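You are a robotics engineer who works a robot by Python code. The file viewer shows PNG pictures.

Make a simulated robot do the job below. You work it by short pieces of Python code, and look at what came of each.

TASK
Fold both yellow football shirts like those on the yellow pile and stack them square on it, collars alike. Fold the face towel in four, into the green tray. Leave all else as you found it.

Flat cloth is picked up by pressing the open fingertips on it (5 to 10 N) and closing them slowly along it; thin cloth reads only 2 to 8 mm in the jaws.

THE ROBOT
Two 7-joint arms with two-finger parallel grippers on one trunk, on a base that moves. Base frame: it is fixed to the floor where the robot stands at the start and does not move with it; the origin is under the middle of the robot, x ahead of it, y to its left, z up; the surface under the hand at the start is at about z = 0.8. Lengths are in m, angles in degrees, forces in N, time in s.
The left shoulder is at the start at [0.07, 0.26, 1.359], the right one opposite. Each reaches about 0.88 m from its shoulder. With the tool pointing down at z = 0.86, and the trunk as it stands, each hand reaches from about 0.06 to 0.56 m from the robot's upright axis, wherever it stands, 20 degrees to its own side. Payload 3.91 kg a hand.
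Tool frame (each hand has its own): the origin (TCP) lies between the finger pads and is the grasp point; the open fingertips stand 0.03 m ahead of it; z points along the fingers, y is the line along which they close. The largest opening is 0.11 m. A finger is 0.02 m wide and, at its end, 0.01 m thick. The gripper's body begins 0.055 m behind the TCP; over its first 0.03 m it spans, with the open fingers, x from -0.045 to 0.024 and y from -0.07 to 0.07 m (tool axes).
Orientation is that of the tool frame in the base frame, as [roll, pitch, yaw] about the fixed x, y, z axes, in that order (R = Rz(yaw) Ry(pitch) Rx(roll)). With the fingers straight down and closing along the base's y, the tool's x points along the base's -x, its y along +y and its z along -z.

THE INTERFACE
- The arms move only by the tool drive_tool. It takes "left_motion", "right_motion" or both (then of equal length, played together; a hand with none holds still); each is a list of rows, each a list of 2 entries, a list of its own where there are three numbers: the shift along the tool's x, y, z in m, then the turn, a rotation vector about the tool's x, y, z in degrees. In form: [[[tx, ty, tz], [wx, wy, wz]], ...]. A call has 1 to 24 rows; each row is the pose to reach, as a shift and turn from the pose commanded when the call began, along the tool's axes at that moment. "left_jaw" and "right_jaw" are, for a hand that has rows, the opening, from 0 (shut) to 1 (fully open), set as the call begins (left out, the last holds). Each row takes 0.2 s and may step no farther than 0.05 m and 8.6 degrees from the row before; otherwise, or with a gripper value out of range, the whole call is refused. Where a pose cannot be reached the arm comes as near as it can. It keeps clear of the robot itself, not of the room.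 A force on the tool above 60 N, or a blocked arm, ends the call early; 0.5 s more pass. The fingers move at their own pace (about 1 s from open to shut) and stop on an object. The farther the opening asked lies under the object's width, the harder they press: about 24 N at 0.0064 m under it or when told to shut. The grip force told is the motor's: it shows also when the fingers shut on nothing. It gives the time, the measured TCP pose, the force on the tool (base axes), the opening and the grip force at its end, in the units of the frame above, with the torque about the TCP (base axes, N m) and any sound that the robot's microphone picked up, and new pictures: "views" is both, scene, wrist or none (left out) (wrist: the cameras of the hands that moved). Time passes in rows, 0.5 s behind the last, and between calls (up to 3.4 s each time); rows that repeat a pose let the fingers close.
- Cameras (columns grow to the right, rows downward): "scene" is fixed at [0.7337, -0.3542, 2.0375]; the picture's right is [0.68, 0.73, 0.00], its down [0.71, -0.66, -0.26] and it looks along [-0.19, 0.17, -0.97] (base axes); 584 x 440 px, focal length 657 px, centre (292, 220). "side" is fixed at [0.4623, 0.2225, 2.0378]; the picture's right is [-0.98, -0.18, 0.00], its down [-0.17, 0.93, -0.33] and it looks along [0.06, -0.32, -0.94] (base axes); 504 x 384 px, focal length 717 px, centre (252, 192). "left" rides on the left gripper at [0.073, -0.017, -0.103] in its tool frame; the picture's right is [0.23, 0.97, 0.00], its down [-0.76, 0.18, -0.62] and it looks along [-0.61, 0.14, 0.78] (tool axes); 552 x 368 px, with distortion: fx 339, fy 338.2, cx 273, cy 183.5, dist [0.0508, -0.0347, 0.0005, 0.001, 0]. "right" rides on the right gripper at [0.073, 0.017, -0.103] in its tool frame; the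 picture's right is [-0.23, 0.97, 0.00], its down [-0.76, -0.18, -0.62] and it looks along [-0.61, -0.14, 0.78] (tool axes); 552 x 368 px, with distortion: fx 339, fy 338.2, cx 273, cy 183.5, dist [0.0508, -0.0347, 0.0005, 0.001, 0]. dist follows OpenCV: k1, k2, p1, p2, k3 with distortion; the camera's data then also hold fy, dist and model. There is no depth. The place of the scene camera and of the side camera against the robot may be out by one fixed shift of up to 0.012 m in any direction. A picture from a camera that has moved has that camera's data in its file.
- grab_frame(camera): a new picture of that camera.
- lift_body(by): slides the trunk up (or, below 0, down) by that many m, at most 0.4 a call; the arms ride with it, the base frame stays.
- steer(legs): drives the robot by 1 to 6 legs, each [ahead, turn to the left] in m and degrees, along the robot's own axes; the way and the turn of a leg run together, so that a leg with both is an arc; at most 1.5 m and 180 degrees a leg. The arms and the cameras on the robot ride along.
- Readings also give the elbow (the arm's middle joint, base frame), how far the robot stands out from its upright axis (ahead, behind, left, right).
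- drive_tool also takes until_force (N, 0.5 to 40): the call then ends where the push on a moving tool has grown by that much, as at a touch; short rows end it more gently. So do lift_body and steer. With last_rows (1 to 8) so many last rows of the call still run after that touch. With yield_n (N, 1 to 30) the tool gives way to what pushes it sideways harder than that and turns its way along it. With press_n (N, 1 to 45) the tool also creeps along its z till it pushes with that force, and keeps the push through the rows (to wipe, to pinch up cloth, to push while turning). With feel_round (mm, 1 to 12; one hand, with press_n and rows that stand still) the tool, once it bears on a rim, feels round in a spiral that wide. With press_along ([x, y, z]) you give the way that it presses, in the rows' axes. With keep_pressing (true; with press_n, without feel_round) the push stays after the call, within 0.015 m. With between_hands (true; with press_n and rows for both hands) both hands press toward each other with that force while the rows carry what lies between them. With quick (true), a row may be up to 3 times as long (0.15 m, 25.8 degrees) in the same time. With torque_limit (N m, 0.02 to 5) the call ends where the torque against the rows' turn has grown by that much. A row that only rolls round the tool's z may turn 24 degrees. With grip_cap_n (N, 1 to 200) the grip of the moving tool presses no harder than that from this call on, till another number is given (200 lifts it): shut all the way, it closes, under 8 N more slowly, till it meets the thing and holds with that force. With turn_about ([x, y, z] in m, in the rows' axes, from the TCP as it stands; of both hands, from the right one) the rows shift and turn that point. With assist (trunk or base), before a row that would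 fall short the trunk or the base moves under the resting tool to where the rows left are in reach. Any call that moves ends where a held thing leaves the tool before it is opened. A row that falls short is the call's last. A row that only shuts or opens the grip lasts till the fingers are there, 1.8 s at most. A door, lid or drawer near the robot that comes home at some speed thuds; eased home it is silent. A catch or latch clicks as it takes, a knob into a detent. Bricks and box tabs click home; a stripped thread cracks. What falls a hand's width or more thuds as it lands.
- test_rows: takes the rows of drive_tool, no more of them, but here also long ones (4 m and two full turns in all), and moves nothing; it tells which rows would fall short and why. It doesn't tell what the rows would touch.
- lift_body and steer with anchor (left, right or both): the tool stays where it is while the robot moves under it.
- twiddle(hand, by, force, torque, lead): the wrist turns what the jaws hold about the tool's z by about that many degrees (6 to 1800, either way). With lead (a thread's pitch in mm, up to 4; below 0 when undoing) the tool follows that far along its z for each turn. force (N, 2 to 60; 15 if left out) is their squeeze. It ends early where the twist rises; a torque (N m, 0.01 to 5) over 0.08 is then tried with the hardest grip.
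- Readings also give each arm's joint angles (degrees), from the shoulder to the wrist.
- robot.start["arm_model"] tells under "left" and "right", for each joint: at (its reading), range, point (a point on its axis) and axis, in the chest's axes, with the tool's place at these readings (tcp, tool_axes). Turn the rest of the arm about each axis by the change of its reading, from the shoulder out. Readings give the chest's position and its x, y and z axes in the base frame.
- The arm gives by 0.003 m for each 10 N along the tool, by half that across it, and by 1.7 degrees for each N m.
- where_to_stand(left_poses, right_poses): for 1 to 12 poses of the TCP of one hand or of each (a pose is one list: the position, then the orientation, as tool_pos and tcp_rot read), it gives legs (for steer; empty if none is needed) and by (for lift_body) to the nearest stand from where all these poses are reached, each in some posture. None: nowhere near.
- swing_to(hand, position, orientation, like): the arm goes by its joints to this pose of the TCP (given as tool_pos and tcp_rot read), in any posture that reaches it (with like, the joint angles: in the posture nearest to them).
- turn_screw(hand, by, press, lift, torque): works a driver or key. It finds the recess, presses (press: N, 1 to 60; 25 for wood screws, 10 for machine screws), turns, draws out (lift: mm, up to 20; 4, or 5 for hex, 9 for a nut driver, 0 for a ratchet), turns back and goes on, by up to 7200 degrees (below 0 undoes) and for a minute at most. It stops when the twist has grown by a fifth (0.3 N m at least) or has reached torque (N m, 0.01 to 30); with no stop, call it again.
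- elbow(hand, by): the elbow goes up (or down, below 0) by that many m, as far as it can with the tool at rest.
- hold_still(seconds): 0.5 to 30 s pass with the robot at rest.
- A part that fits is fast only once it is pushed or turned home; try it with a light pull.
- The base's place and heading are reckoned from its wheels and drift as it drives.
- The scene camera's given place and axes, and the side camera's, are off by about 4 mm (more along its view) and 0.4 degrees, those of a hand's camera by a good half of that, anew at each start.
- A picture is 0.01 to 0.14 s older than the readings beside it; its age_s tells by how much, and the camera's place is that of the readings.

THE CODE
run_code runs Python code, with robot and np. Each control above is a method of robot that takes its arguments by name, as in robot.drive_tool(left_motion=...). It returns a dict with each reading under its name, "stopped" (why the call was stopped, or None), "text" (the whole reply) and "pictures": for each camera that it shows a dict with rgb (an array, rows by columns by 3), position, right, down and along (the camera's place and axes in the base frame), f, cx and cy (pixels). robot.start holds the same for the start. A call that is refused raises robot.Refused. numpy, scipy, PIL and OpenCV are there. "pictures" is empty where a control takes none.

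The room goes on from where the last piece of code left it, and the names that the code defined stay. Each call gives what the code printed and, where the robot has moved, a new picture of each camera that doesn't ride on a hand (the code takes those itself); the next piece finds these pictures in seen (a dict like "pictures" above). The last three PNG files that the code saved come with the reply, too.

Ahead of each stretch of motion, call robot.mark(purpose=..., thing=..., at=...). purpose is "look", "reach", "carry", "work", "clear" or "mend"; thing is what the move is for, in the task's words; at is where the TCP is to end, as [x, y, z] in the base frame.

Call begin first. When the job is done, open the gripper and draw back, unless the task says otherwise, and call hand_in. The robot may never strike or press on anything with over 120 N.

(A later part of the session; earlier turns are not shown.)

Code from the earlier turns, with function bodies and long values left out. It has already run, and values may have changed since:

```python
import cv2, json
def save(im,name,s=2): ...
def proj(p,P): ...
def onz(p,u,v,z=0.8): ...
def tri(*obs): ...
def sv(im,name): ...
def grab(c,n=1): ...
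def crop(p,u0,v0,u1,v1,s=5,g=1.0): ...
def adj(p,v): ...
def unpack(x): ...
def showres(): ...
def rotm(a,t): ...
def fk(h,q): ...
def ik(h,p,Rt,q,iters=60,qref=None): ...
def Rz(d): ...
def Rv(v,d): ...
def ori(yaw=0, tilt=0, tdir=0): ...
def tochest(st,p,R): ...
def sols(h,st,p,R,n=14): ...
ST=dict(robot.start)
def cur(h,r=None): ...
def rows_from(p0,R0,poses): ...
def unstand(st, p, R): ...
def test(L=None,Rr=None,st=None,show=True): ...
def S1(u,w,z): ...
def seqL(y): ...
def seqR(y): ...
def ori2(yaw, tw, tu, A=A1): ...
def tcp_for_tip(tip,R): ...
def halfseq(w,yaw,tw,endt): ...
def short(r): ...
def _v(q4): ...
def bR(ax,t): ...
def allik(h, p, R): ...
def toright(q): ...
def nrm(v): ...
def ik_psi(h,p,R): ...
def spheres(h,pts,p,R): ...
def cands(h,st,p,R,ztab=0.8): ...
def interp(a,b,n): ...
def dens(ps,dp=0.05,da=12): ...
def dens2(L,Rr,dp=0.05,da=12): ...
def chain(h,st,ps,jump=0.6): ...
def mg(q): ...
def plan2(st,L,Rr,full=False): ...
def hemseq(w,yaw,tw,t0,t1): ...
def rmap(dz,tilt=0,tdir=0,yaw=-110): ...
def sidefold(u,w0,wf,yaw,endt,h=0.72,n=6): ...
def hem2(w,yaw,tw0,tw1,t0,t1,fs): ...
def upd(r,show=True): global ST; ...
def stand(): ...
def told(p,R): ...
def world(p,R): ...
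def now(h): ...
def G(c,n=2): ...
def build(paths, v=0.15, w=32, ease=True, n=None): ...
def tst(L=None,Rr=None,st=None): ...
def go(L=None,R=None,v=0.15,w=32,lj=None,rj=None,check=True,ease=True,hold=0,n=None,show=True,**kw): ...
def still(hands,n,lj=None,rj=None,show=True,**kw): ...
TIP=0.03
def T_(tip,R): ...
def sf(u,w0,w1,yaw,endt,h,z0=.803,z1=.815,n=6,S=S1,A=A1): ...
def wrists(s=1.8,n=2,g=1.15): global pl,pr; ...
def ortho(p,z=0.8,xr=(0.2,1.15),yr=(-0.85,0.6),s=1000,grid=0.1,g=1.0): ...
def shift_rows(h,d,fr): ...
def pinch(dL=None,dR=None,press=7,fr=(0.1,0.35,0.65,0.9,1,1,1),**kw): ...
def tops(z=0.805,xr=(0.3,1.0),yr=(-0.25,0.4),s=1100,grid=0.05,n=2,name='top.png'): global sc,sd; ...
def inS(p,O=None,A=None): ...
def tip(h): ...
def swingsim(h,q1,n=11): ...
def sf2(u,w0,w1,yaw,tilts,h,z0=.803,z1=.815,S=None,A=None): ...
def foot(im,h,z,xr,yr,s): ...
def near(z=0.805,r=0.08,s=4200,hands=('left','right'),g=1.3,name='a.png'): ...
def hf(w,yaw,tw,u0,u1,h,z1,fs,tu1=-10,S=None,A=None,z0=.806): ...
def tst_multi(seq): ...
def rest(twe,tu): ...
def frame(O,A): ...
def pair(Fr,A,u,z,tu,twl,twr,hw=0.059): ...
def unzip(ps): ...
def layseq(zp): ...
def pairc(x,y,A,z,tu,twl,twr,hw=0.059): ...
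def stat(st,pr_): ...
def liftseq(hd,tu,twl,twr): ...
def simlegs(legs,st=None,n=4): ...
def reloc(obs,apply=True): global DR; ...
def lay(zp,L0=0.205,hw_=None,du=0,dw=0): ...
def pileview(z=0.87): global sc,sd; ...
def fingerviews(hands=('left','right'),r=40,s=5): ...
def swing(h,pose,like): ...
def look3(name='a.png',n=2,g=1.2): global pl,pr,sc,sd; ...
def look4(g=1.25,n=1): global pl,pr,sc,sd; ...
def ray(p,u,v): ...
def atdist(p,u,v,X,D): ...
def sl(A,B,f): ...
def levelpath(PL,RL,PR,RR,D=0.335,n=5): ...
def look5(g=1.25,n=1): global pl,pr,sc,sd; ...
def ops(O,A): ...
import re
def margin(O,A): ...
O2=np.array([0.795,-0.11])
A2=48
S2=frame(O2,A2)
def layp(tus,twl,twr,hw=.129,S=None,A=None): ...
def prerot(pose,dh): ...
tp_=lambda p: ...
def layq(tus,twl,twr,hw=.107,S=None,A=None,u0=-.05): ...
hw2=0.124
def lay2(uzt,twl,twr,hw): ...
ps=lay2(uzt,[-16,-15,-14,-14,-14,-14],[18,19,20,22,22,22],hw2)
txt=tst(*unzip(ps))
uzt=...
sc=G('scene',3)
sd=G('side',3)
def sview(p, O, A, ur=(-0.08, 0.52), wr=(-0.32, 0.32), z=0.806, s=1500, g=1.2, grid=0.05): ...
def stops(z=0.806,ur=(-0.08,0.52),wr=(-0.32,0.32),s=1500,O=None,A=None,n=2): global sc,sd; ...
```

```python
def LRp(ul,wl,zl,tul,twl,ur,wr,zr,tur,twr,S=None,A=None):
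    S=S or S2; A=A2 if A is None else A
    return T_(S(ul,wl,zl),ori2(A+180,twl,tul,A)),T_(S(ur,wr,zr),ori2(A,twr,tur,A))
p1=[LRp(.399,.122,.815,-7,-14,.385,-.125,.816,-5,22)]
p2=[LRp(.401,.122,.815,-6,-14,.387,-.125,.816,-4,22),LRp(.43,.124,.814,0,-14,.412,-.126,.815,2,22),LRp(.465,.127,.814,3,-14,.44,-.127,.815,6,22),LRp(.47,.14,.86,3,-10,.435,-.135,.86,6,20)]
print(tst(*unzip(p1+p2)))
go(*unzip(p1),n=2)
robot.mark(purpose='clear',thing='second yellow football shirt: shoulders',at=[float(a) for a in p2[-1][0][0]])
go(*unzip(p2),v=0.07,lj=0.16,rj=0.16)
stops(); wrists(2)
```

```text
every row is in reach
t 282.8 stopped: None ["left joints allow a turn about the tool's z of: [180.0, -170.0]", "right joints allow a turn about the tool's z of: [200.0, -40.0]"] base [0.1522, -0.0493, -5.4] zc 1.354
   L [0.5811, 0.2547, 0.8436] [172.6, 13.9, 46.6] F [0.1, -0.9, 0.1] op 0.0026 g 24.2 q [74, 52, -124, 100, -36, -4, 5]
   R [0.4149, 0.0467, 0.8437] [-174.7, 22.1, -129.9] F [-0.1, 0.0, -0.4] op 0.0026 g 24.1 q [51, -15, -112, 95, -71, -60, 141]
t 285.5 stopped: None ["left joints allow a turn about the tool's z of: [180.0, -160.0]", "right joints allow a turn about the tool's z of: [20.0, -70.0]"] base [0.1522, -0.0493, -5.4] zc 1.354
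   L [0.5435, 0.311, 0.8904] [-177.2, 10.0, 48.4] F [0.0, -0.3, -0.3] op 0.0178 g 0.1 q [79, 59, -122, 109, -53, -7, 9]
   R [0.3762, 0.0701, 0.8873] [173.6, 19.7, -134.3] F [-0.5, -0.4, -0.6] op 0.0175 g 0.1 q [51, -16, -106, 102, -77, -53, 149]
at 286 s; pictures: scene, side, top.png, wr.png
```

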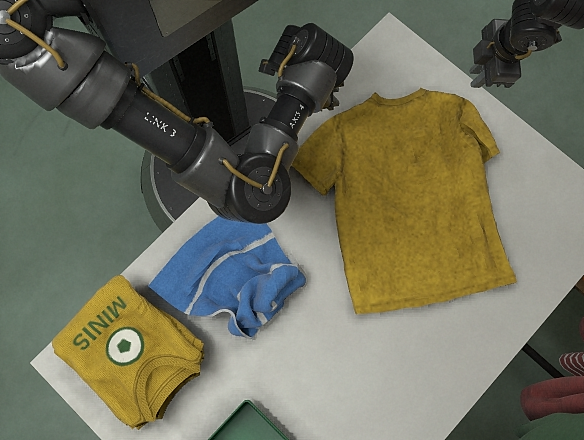

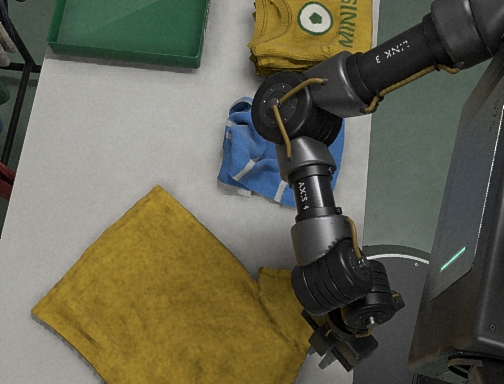

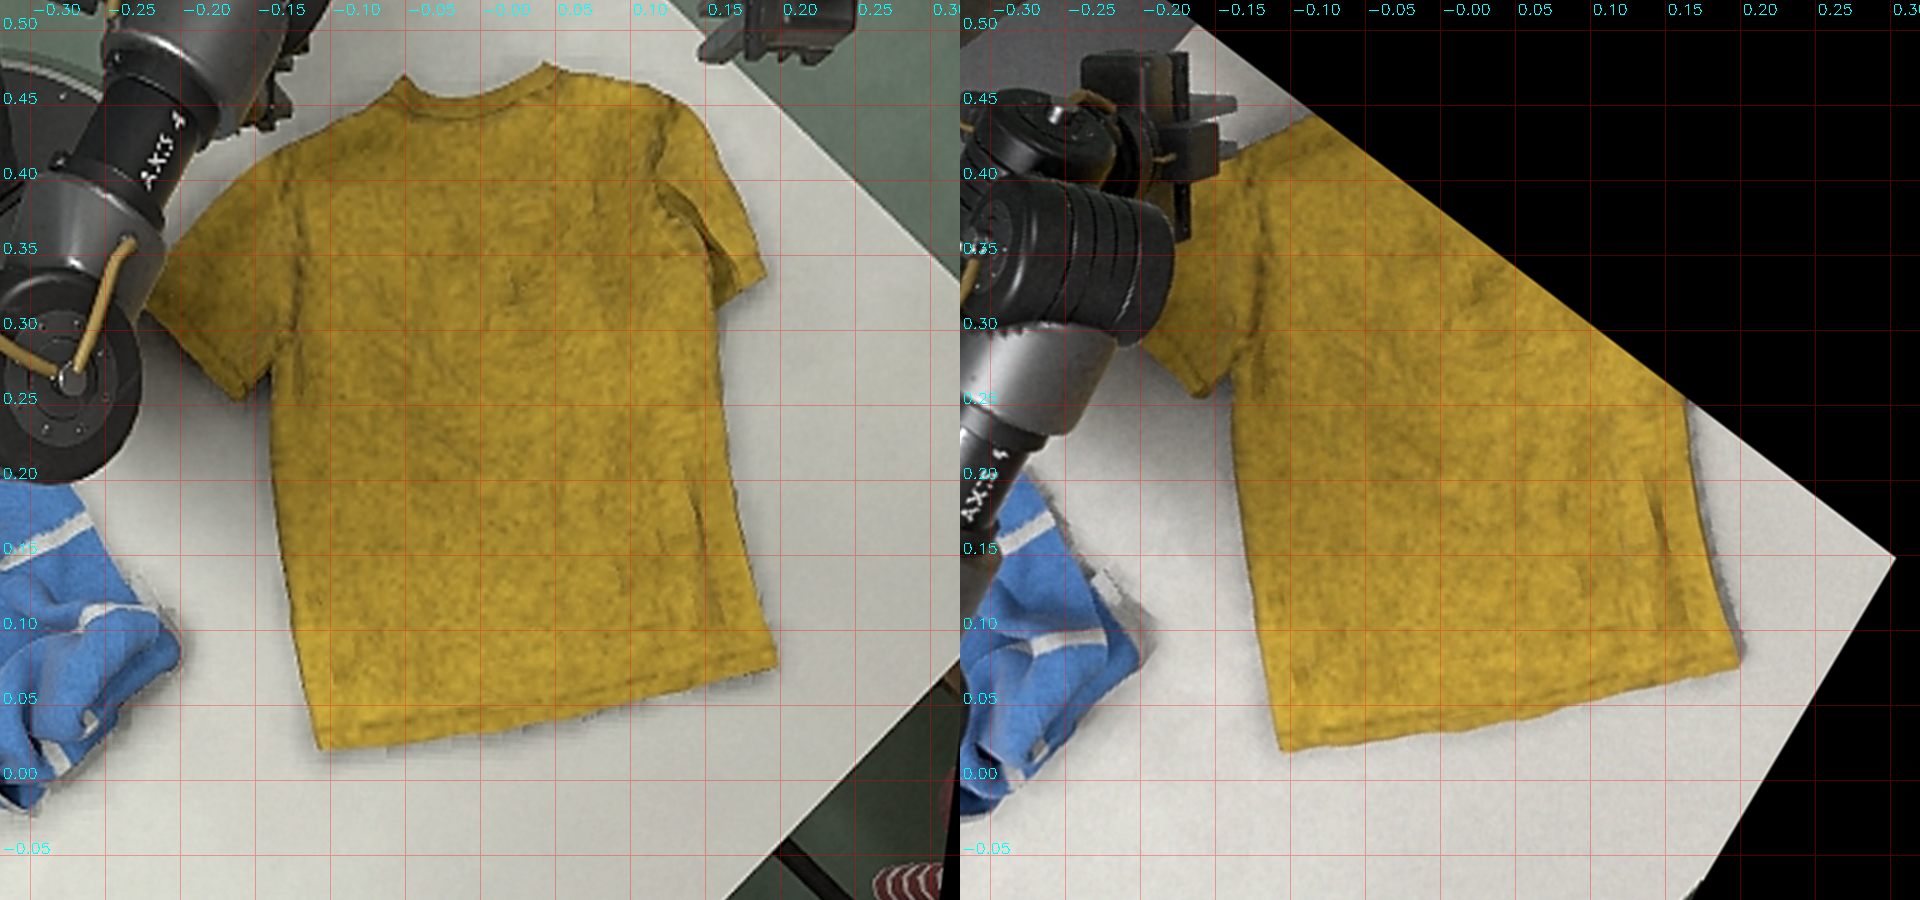

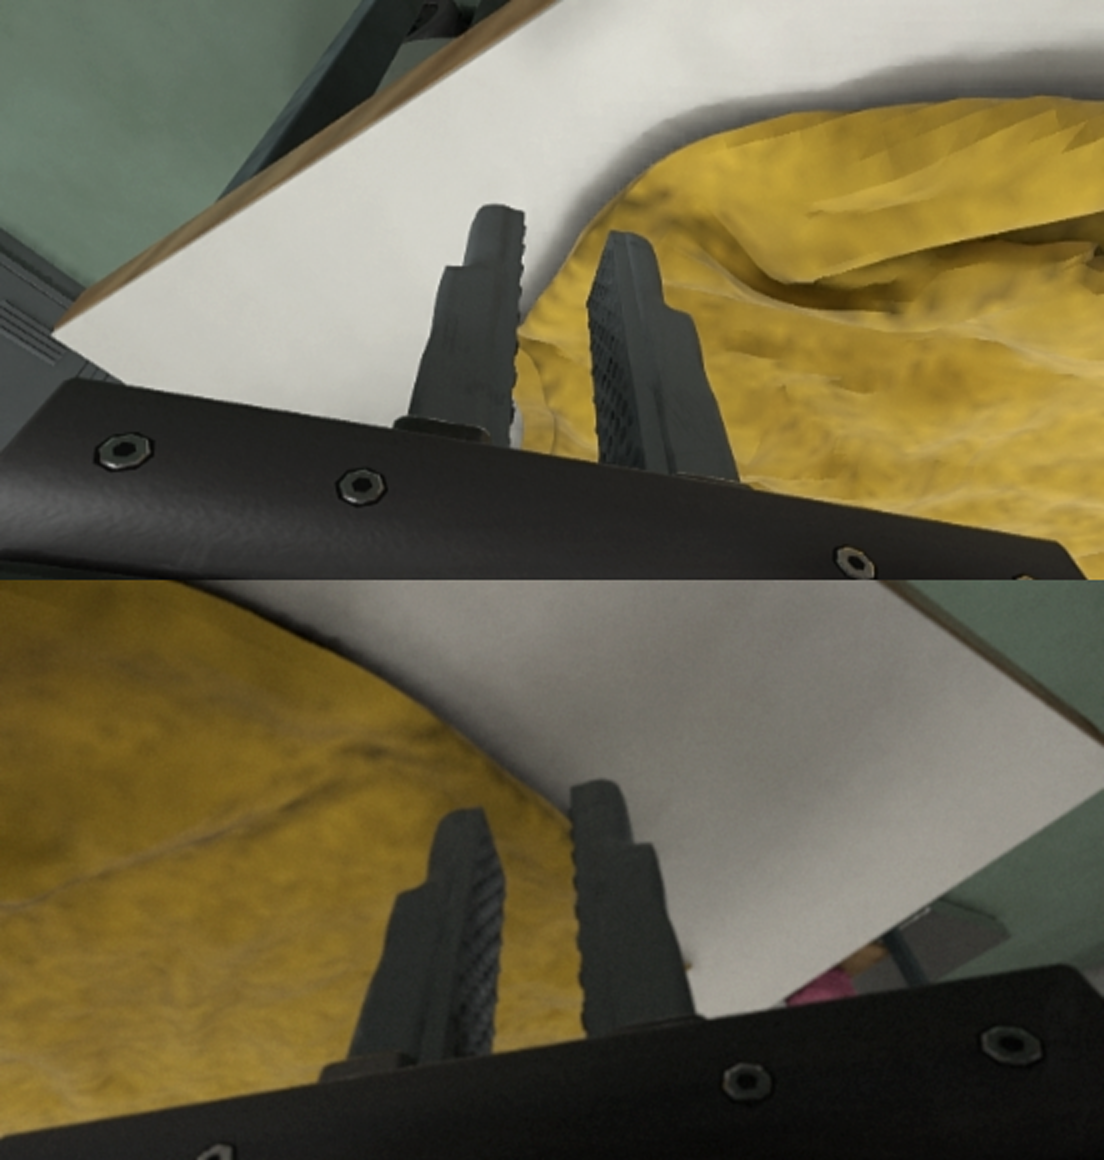

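```python
O2=S2(0.048,0.045,0)[:2]; A2=54.8; S2=frame(O2,A2); print(O2)
sc=G('scene',4); sd=G('side',4)
sv(np.hstack([sview(sc,O2,A2,(-0.04,0.47),(-0.29,0.25),0.808,1800,1.2),sview(sd,O2,A2,(-0.04,0.47),(-0.29,0.25),0.808,1800,1.3)]),'top.png')
pl=G('left',3); pr=G('right',3)
sv(np.hstack([sview(pl,O2,A2,(0.22,0.47),(0.0,0.25),0.812,3600,1.1,0.025),sview(pr,O2,A2,(0.22,0.47),(-0.25,0.0),0.81,3600,1.6,0.025)]),'a.png')
for nm,a,b in [('hemN',(356,314.5),(158.5,186)),('hemF',(515.5,282),(32.5,314.5)),('lo',(324,194),(261,268))]:
    X=tri((sc,*a),(sd,*b)); print(nm,X,inS(X[0],O2,A2))
```

```text
[ 0.7894 -0.0444]
hemN (array([ 0.7087, -0.1758,  0.8005]), [0.0003, 0.0003]) [-0.0097 -0.1539]
hemF (array([0.8714, 0.0922, 0.7925]), [0.0007, 0.0007]) [0.0118 0.1589]
lo (array([ 0.497 , -0.0587,  0.8047]), [0.0001, 0.0001]) [ 0.2307 -0.1802]
at 286 s; pictures: top.png, a.png
```

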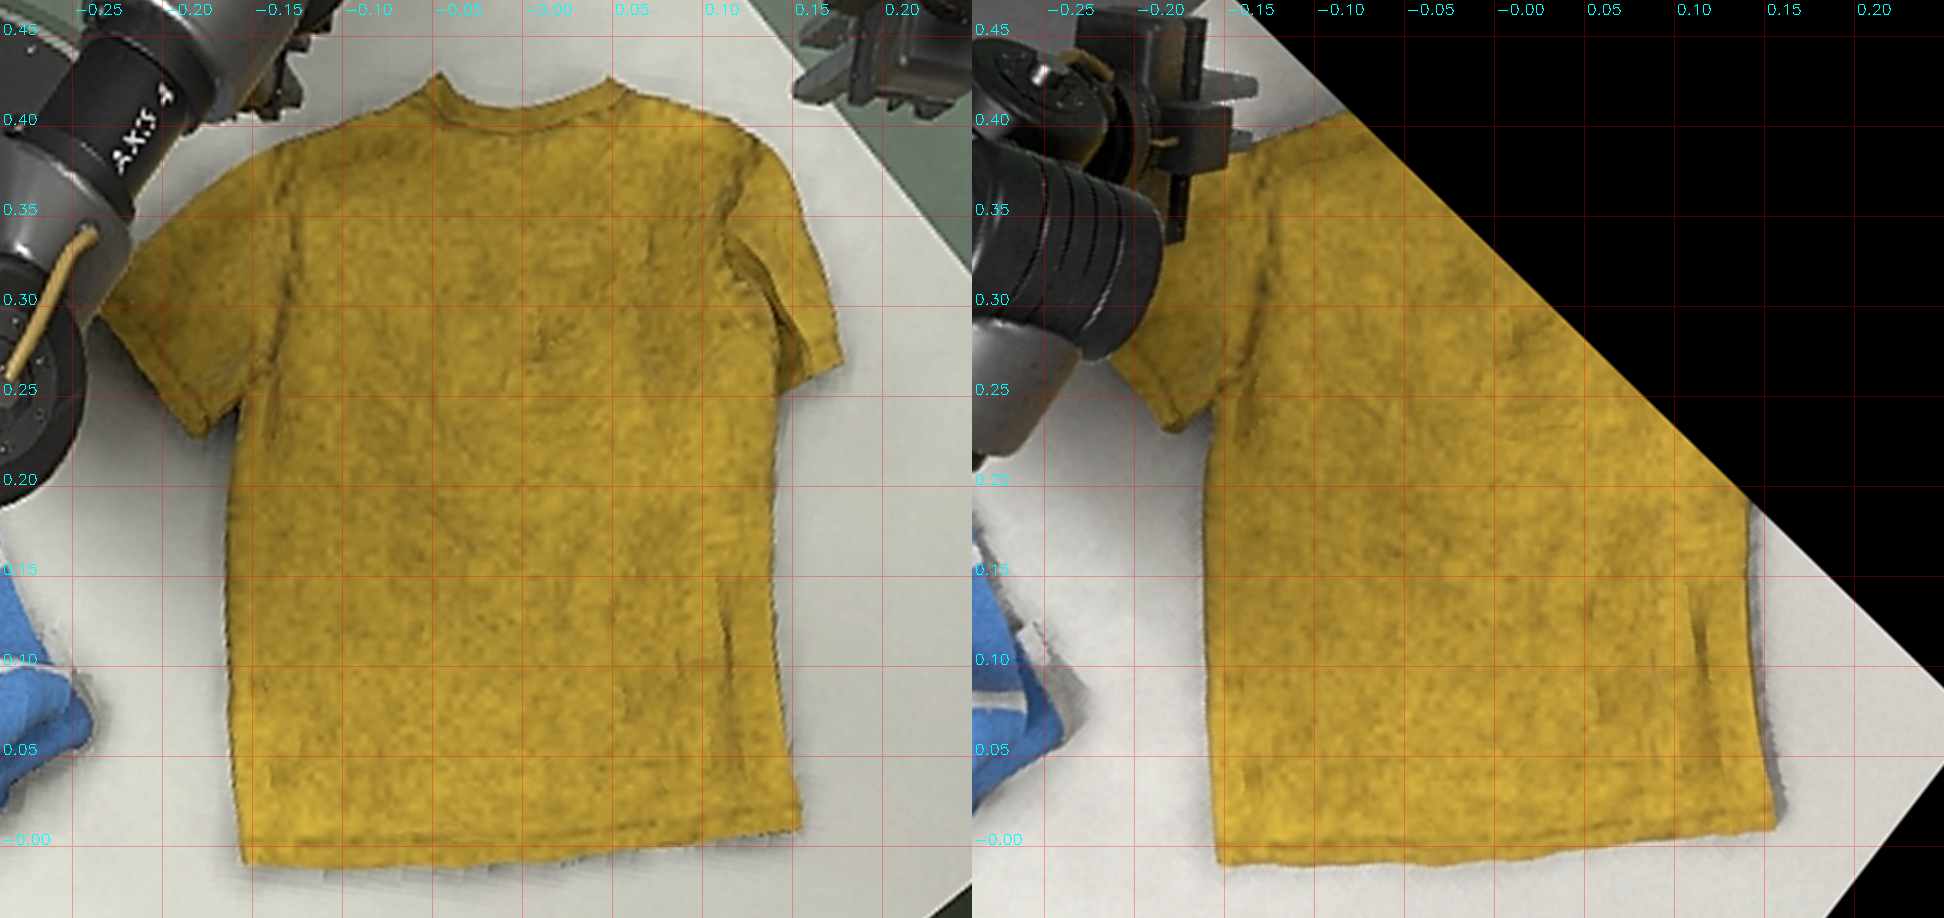

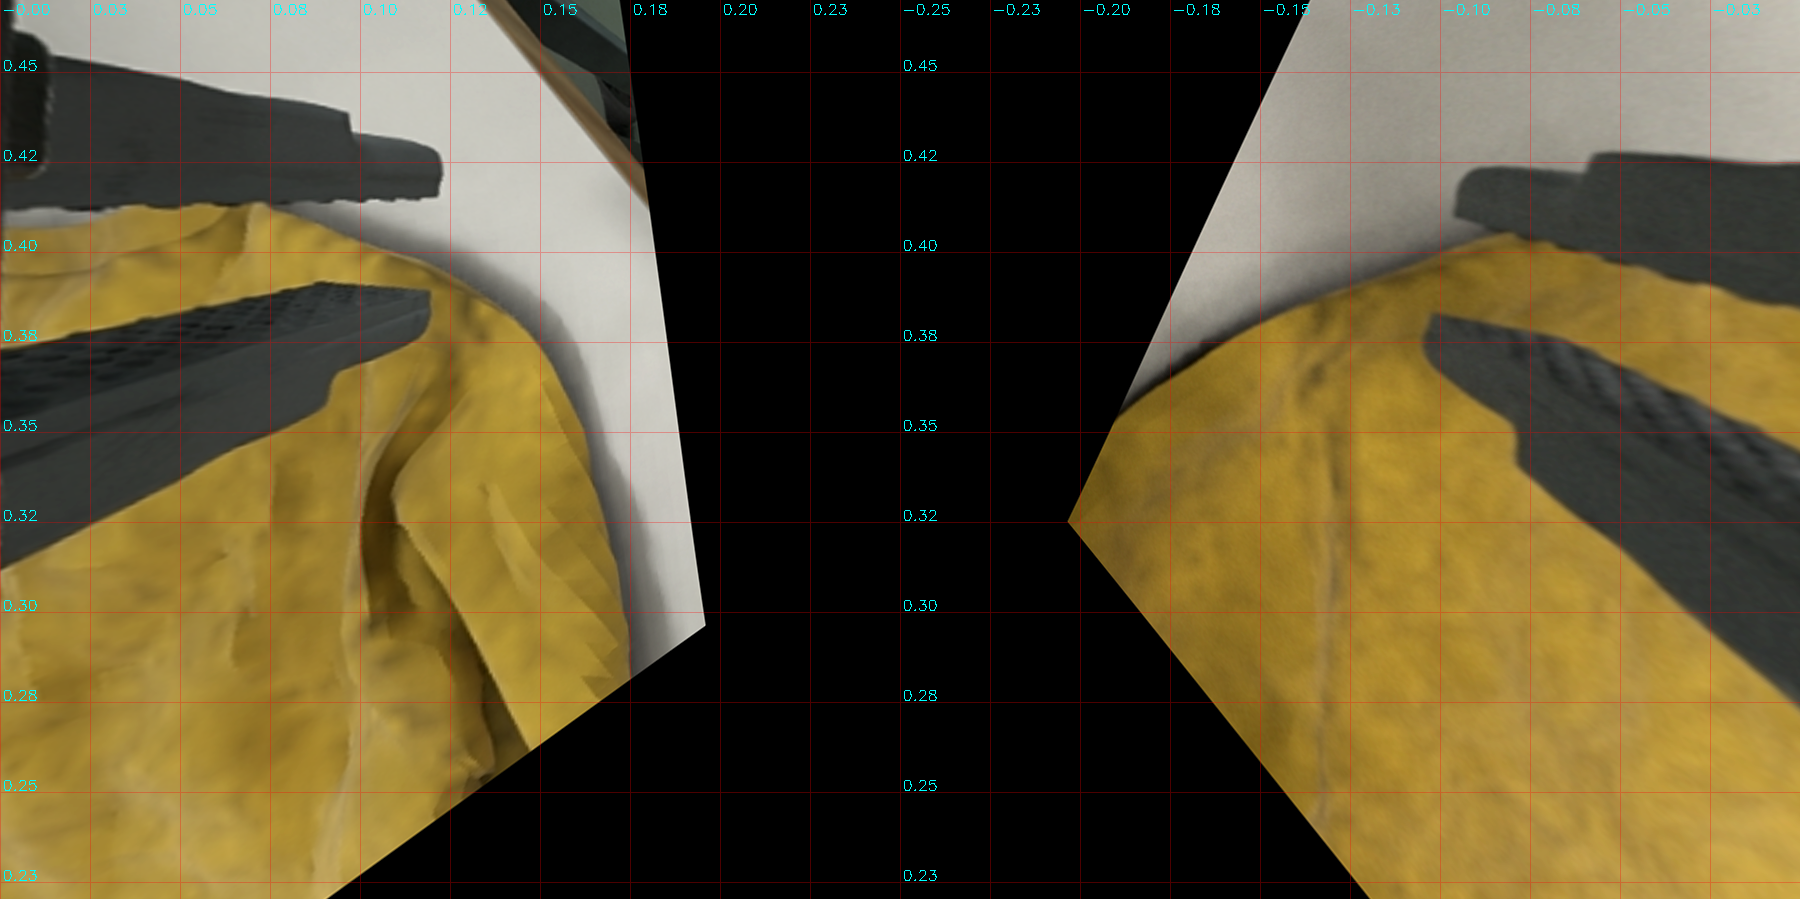

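```python
def P2(u,w,z,yaw,tw=0,tu=0): return T_(S2(u,w,z),ori2(yaw,tw,tu,A2))
def nearfold(yl,yr,twl0=0,tul=0):
    pre=[(P2(.41,.03,.88,-95,-5),P2(.28,-.17,.89,85,14)),(P2(.35,-.11,.875,(yl-95)/2,twl0/2,tul/2),P2(.13,-.15,.88,(yr+85)/2,5)),(P2(.30,-.2,.835,yl,twl0,tul),P2(.014,-.127,.835,yr))]
    dn=[(P2(.30,-.2,.805,yl,twl0,tul),P2(.014,-.127,.805,yr))]
    Lf=sf2(.30,-.186,-.015,yl,[8,12,12,8,0,0],.07,z1=.825,S=S2,A=A2); Rf=sf2(.014,-.113,-.08,yr,[-7,-14,-21,-28,-35,-40],.018,z1=.815,S=S2,A=A2)
    sw=[(P2(.30,.06,.823,yl),P2(.014,-.015,.815,yr))]
    return pre+dn+list(zip(Lf,Rf))+sw
for yl,yr,t0,tu in [(-36,144,0,0),(-50,144,0,0),(-36,144,-10,0),(-36,144,0,-10),(-36,144,0,10),(-20,144,0,0)]:
    print(yl,yr,t0,tu,tst(*unzip(nearfold(yl,yr,t0,tu))))
```

```text
-36 144 0 0 left : row 5, 6, 7 (row 5: joint 5, 7 at its end ; short by 0.022 m and 4.0 degrees; AP; ) || right : row 6, 7, 8, 9, 10, 11 (row 6: joint 2, 3 at its end ; short by 0.012 m and 7.0 degrees; the last pose is in reach with the trunk moved by -0.2 m; )
-50 144 0 0 left : row 6 (row 6: joint 5, 7 at its end ; short by 0.009 m and 1.0 degrees; AP; ) || right : row 6, 7, 8, 9, 10, 11 (row 6: joint 2, 3 at its end ; short by 0.012 m and 7.0 degrees; the last pose is in reach with the trunk moved by -0.2 m; )
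-36 144 -10 0 left : row 5, 6, 7 (row 5: joint 5, 7 at its end ; short by 0.012 m and 5.0 degrees; AP; ) || right : row 6, 7, 8, 9, 10, 11 (row 6: joint 2, 3 at its end ; short by 0.012 m and 7.0 degrees; the last pose is in reach with the trunk moved by -0.2 m; )
-36 144 0 -10 left : row 3, 5, 6, 7 (row 3: joint 5, 7 at its end ; short by 0.026 m and 7.0 degrees; AP; ) || right : row 6, 7, 8, 9, 10, 11 (row 6: joint 2, 3 at its end ; short by 0.012 m and 7.0 degrees; the last pose is in reach with the trunk moved by -0.2 m; )
-36 144 0 10 left : row 5, 6, 7 (row 5: joint 5, 7 at its end ; short by 0.017 m and 5.0 degrees; AP; ) || right : row 6, 7, 8, 9, 10, 11 (row 6: joint 2, 3 at its end ; short by 0.012 m and 7.0 degrees; the last pose is in reach with the trunk moved by -0.2 m; )
-20 144 0 0 left : row 3, 4, 5, 6, 7, 8 (row 3: joint 5, 7 at its end ; short by 0.052 m and 18.0 degrees; AP; ) || right : row 6, 7, 8, 9, 10, 11 (row 6: joint 2, 3 at its end ; short by 0.012 m and 7.0 degrees; the last pose is in reach with the trunk moved by -0.2 m; )
at 286 s; pictures: scene, side
```

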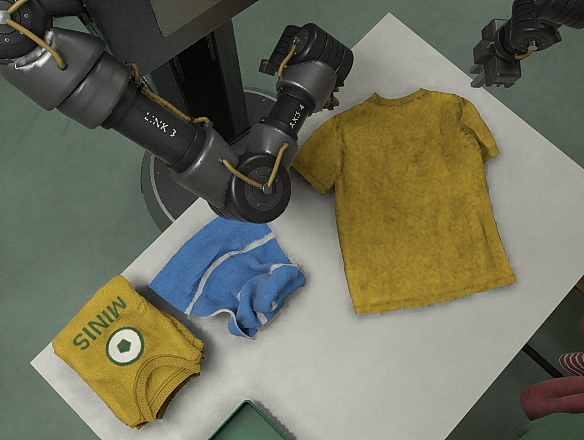

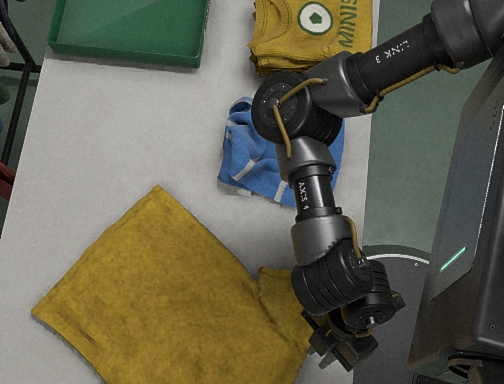

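```python
def nearf(yl,yr,lean,tur=0):
    dn=[(P2(.30,-.2,.85,yl),P2(.014,-.127,.85,yr,0,tur)),(P2(.30,-.2,.805,yl),P2(.014,-.127,.805,yr,0,tur))]
    fs=np.array([.33,.67,1]); out=[]
    for f in fs:
        c=(1-np.cos(np.pi*f))/2
        out.append((P2(.30,-.186+.171*c,.803+.022*f+.07*np.sin(np.pi*f),yl,10*np.sin(np.pi*f)),P2(.014,-.113+.033*c,.803+.012*f+.018*np.sin(np.pi*f),yr,-lean*f,tur)))
    return dn+out+[(P2(.30,.06,.823,yl),P2(.014,-.015,.815,yr,0,tur))]
def farf(yl,yr,lean,tur=0,tw0=0):
    dn=[(P2(.28,.16,.85,yl),P2(.03,.125,.85,yr,tw0,tur)),(P2(.28,.16,.805,yl),P2(.03,.125,.805,yr,tw0,tur)),(P2(.305,.21,.81,yl),P2(.03,.125,.805,yr,tw0,tur))]
    out=[]
    for f in [.33,.67,1]:
        c=(1-np.cos(np.pi*f))/2
        out.append((P2(.305,.2-.2*c,.803+.022*f+.08*np.sin(np.pi*f),yl,10*f),P2(.03,.11-.04*c,.803+.012*f+.018*np.sin(np.pi*f),yr,tw0+(lean-tw0)*f,tur)))
    return dn+out+[(P2(.305,-.07,.823,yl),P2(.03,.0,.815,yr,tw0,tur))]
def brief(t):
    return 'OK' if t.startswith('every') else ' | '.join(re.sub(r'; short by ([\d.]+) m and ([\d.]+) degrees.*',r' \1/\2',s)[:75] for s in t.split('||'))
st=stand()
for x,hd,zc in [(0.152,5,1.354),(0.152,15,1.354),(0.21,5,1.354),(0.21,15,1.354),(0.21,25,1.354),(0.152,5,1.26),(0.18,15,1.26),(0.21,15,1.26),(0.21,25,1.26)]:
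    s2=(x,-0.05,hd,zc)
    print((x,hd,zc),'N',brief(tst_multi([(s2,a,b) for a,b in nearf(-45,144,25)])))
    print('                   F',brief(tst_multi([(s2,a,b) for a,b in farf(-36,144,40,0,10)])))
```

```text
(0.152, 5, 1.354) N right : row 4, 5, 6 (row 4: joint 3 at its end  0.004/2.0
                   F right : row 1, 2, 3, 4 (row 1: joint 2, 3 at its end  0.078/14.0
(0.152, 15, 1.354) N right : row 5 (row 5: joint 3 at its end  0.006/3.0
                   F right : row 1, 2, 3 (row 1: joint 3 at its end  0.011/2.0
(0.21, 5, 1.354) N left : row 3 (row 3: joint 5, 7 at its end  0.021/2.0 |  right : row 5 (row 5: joint 2, 3 at its end  0.006/3.0
                   F right : row 1, 2, 3 (row 1: joint 2, 3 at its end  0.019/4.0
(0.21, 15, 1.354) N OK
                   F OK
(0.21, 25, 1.354) N left : row 1, 2, 3 (row 1: the arm would meet the robot's body 0.012/1.0
                   F OK
(0.152, 5, 1.26) N left : row 3 (row 3: joint 5, 7 at its end  0.01/1.0 |  right : row 5, 6 (row 5: joint 3 at its end  0.011/5.0
                   F right : row 1, 2, 3 (row 1: joint 2, 3 at its end  0.035/6.0
(0.18, 15, 1.26) N OK
                   F OK
(0.21, 15, 1.26) N left : row 3 (row 3: joint 2, 5, 7 at its end  0.039/4.0
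                   F OK
(0.21, 25, 1.26) N left : row 1, 2, 3 (row 1: joint 2, 5 at its end  0.018/2.0
                   F OK
at 286 s; pictures: scene, side
```

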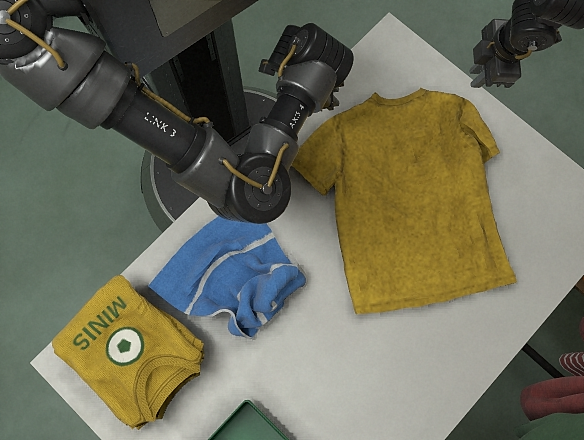

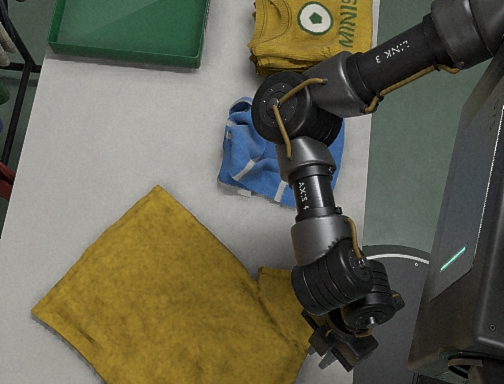

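```python
robot.mark(purpose='reach',thing='second yellow football shirt: far sleeve and hem corner',at=[float(a) for a in S2(.28,.16,.86)])
print(simlegs([[0.057,20.5]])[-1])
r=upd(robot.steer(legs=[[0.057,20.5]]))
print(tip('left'),tip('right'),inS(tip('left'),O2,A2),inS(tip('right'),O2,A2))
def via(h,end,lift=0.03,n=2):
    ps=interp(now(h),end,n+1); return [(p+np.array([0,0,lift*np.sin(np.pi*(i+1)/(n+1))]),R) for i,(p,R) in enumerate(ps)]
eL=P2(.285,.155,.85,-36); eR=P2(.03,.122,.85,144,10)
L_=via('left',eL); R_=via('right',eR)
print(len(L_),tst(L_,R_)); print(plan2(stand(),[now('left')]+L_,[now('right')]+R_))
```

```text
[ 0.2092 -0.0455 15.1   ]
t 287.5 stopped: None [] base [0.2114, -0.0426, 15.0] zc 1.354
   L [0.4497, 0.4295, 0.8891] [-177.1, 10.1, 69.0] F [-0.2, 0.0, 0.1] op 0.0178 g 0.0 q [79, 59, -122, 108, -53, -7, 9]
   R [0.377, 0.1457, 0.887] [173.7, 19.7, -113.7] F [-0.5, -0.4, -0.7] op 0.0175 g 0.1 q [51, -16, -106, 102, -77, -53, 149]
[0.4474 0.4261 0.8596] [0.379  0.1572 0.8589] [0.5508 0.1874] [ 0.4516 -0.0718]
3 every row is in reach
('ok', np.float64(0.153), 12, 26, 6)
at 287 s; pictures: scene, side
```

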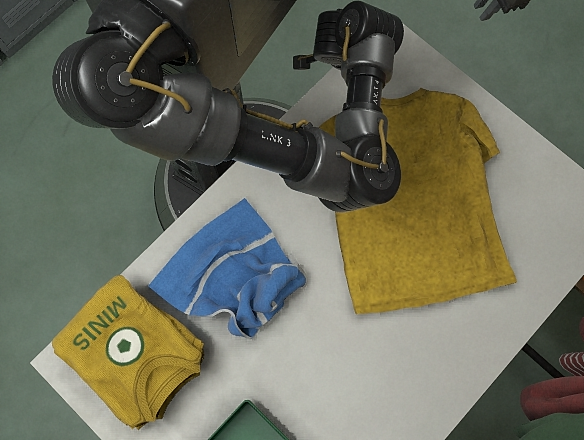

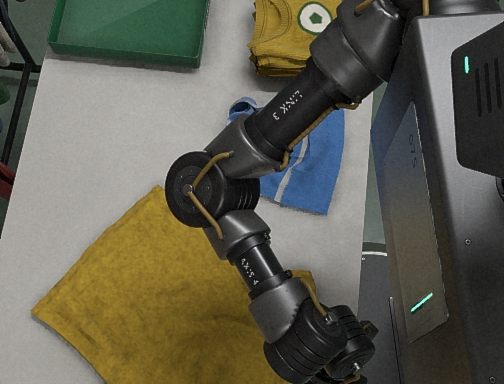

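```python
eL=P2(.28,.163,.84,-36); eR=P2(.033,.124,.84,144,8)
L_=via('left',eL); R_=via('right',eR)
go(L_,R_,v=0.2,w=38,lj=0.03,rj=0.32)
wrists(2)
def snear(z=0.808,r=0.08,s=4500,hands=('left','right'),g=(1.1,1.6),O=None,A=None,name='a.png'):
    O=O2 if O is None else O; A=A2 if A is None else A; ims=[]
    for h in hands:
        c=inS(tip(h),O,A); ur=(c[0]-r,c[0]+r); wr_=(c[1]-r,c[1]+r)
        im=sview(pl if h=='left' else pr,O,A,ur,wr_,z,s,g[h=='right'],0.02)
        p,R=now(h); op=ST[h+'_opening']; t=p+TIP*R[:,2]
        for sg in (1,-1):
            q=[inS(t+R[:,0]*a+R[:,1]*sg*(op/2+b),O,A) for a,b in [(-.01,0),(.01,0),(.01,.01),(-.01,.01)]]
            cv2.polylines(im,[np.array([[(x[1]-wr_[0])*s,(ur[1]-x[0])*s] for x in q]).round().astype(np.int32)],True,(0,255,255),1)
        ims.append(im)
    m=min(i.shape[0] for i in ims); sv(np.hstack([i[:m] for i in ims]),name)
snear()
```

```text
t 290.8 stopped: None ["left joints allow a turn about the tool's z of: [290.0, -80.0]", "right joints allow a turn about the tool's z of: [290.0, -210.0]"] base [0.2114, -0.0426, 15.0] zc 1.3542
   L [0.653, 0.2485, 0.8705] [179.9, 0.0, 143.8] F [-0.1, -0.2, -0.1] op 0.0036 g 0.1 q [73, 20, -108, 84, -65, -13, 102]
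   R [0.8309, 0.0708, 0.8699] [-171.9, 0.2, -35.9] F [-0.3, 0.2, -0.4] op 0.0356 g 0.0 q [75, -7, -121, 39, -51, 10, 16]
at 291 s; pictures: scene, side, wr.png, a.png
```

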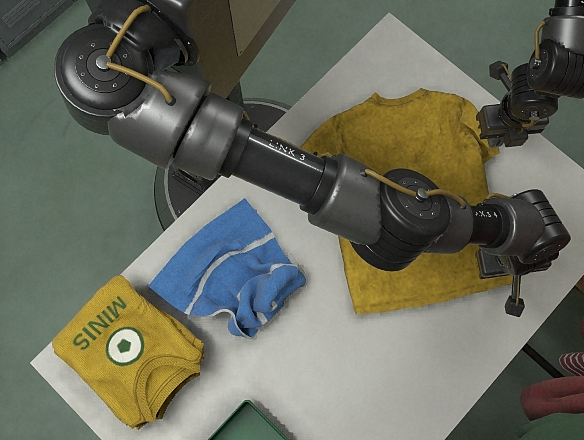

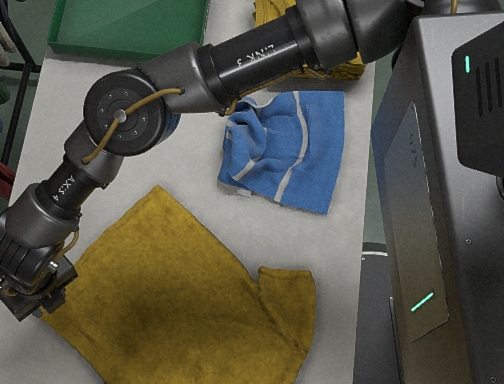

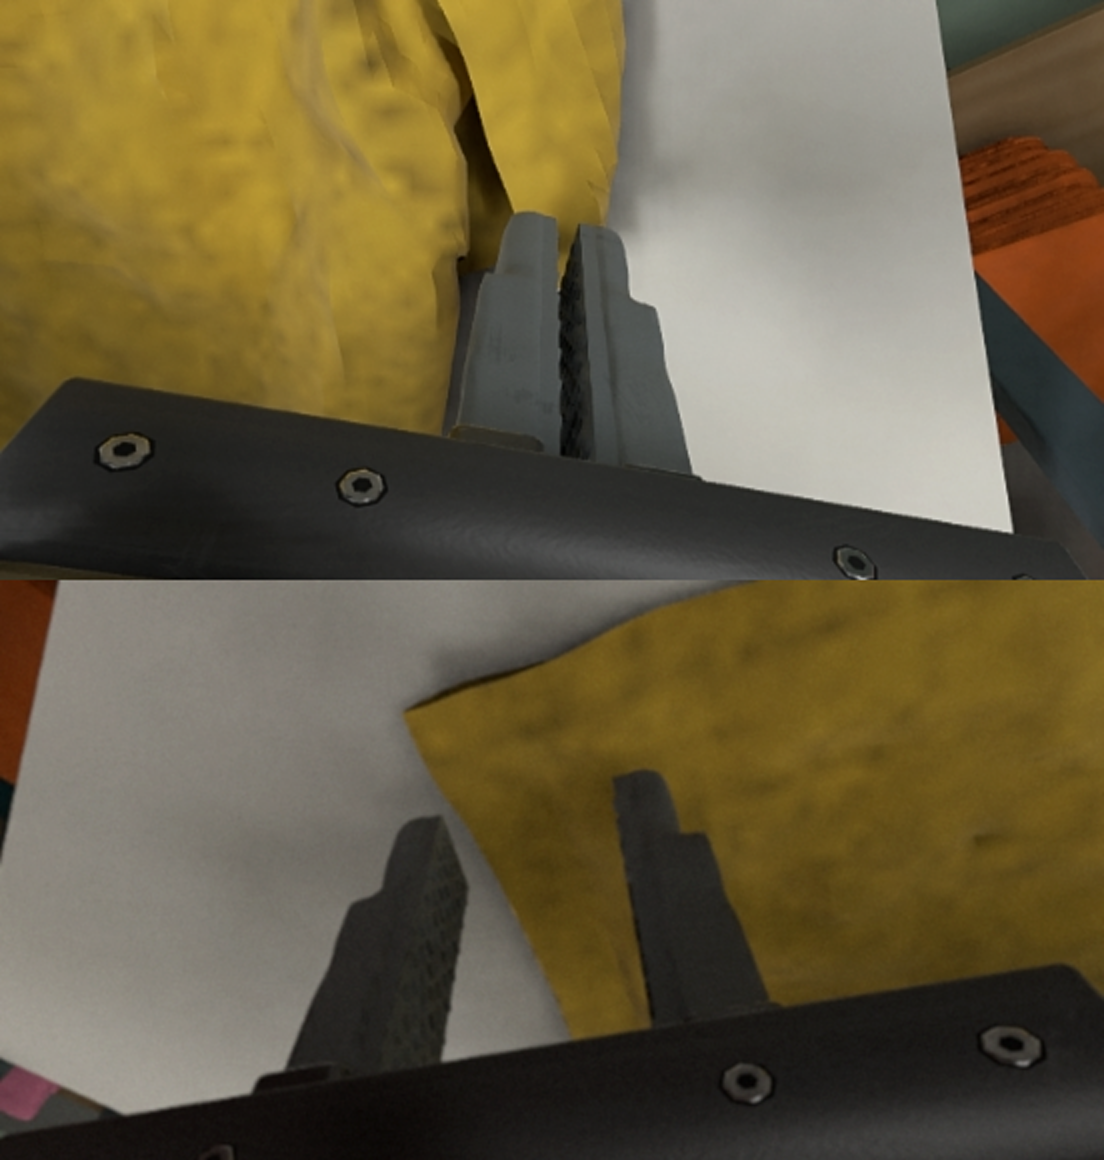

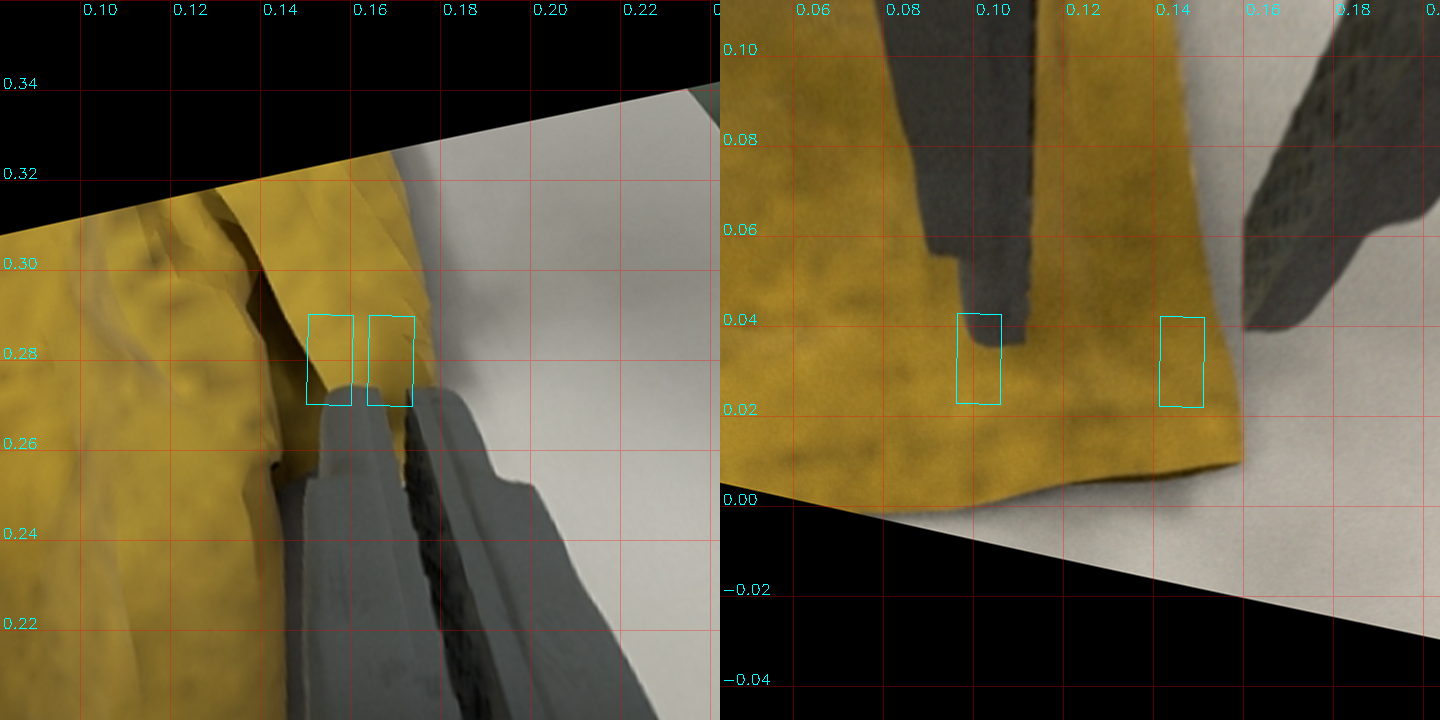

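```python
print(tst(None,[P2(.028,.127,.82,144,2),P2(.028,.127,.802,144,0)]))
Ld=[P2(.282,.166,.812,-36)]; Rd=[P2(.028,.127,.812,144,0)]
go(Ld,Rd,v=0.08,hold=3,press_n=3)
robot.mark(purpose='work',thing='second yellow football shirt: brush the far sleeve open',at=[float(a) for a in S2(.322,.225,.835)])
z=tip('left')[2]; pR=now('right')
Lb=[P2(.289,.189,z,-36),P2(.302,.209,z,-36),P2(.320,.226,z,-36)]
go(Lb,[pR]*3,v=0.06,press_n=3)
wrists(2); stops()
```

```text
every row is in reach
t 292.0 stopped: None ['right hand out of reach, approached as far as the arm can: row 3 (row 3: joint 3 at its end (1 is at the shoulder); short by 0.008 m and 2.0 degrees)', "left joints allow a turn about the tool's z of: [290.0, -80.0]", "right joints allow a turn about the tool's z of: [150.0, -190.0]"] base [0.2114, -0.0426, 15.0] zc 1.3542
   L [0.6545, 0.2506, 0.8431] [179.9, -0.1, 144.2] F [0.0, -0.1, 0.0] op 0.0036 g 0.0 q [70, 19, -108, 79, -62, -14, 99]
   R [0.8351, 0.0721, 0.8523] [-176.3, 0.1, -35.9] F [-0.1, 0.3, -0.4] op 0.0356 g 0.1 q [69, -18, -146, 15, -46, 35, 21]
t 292.9 stopped: None ['right hand out of reach, approached as far as the arm can: row 2 (row 2: joint 3 at its end (1 is at the shoulder); short by 0.0 m and 0.0 degrees)', "left joints allow a turn about the tool's z of: [290.0, -90.0]", "right joints allow a turn about the tool's z of: [20.0, -130.0]"] base [0.2114, -0.0426, 15.0] zc 1.3542
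   L [0.6576, 0.2628, 0.8406] [179.9, 0.0, 144.2] F [0.0, -0.1, -0.1] op 0.0036 g 0.0 q [70, 20, -108, 77, -62, -13, 97]
   R [0.8334, 0.0731, 0.8501] [-176.3, 0.0, -35.9] F [-0.1, 0.4, -0.4] op 0.0356 g 0.0 q [69, -18, -146, 15, -46, 35, 21]
at 293 s; pictures: scene, side, wr.png, top.png
```

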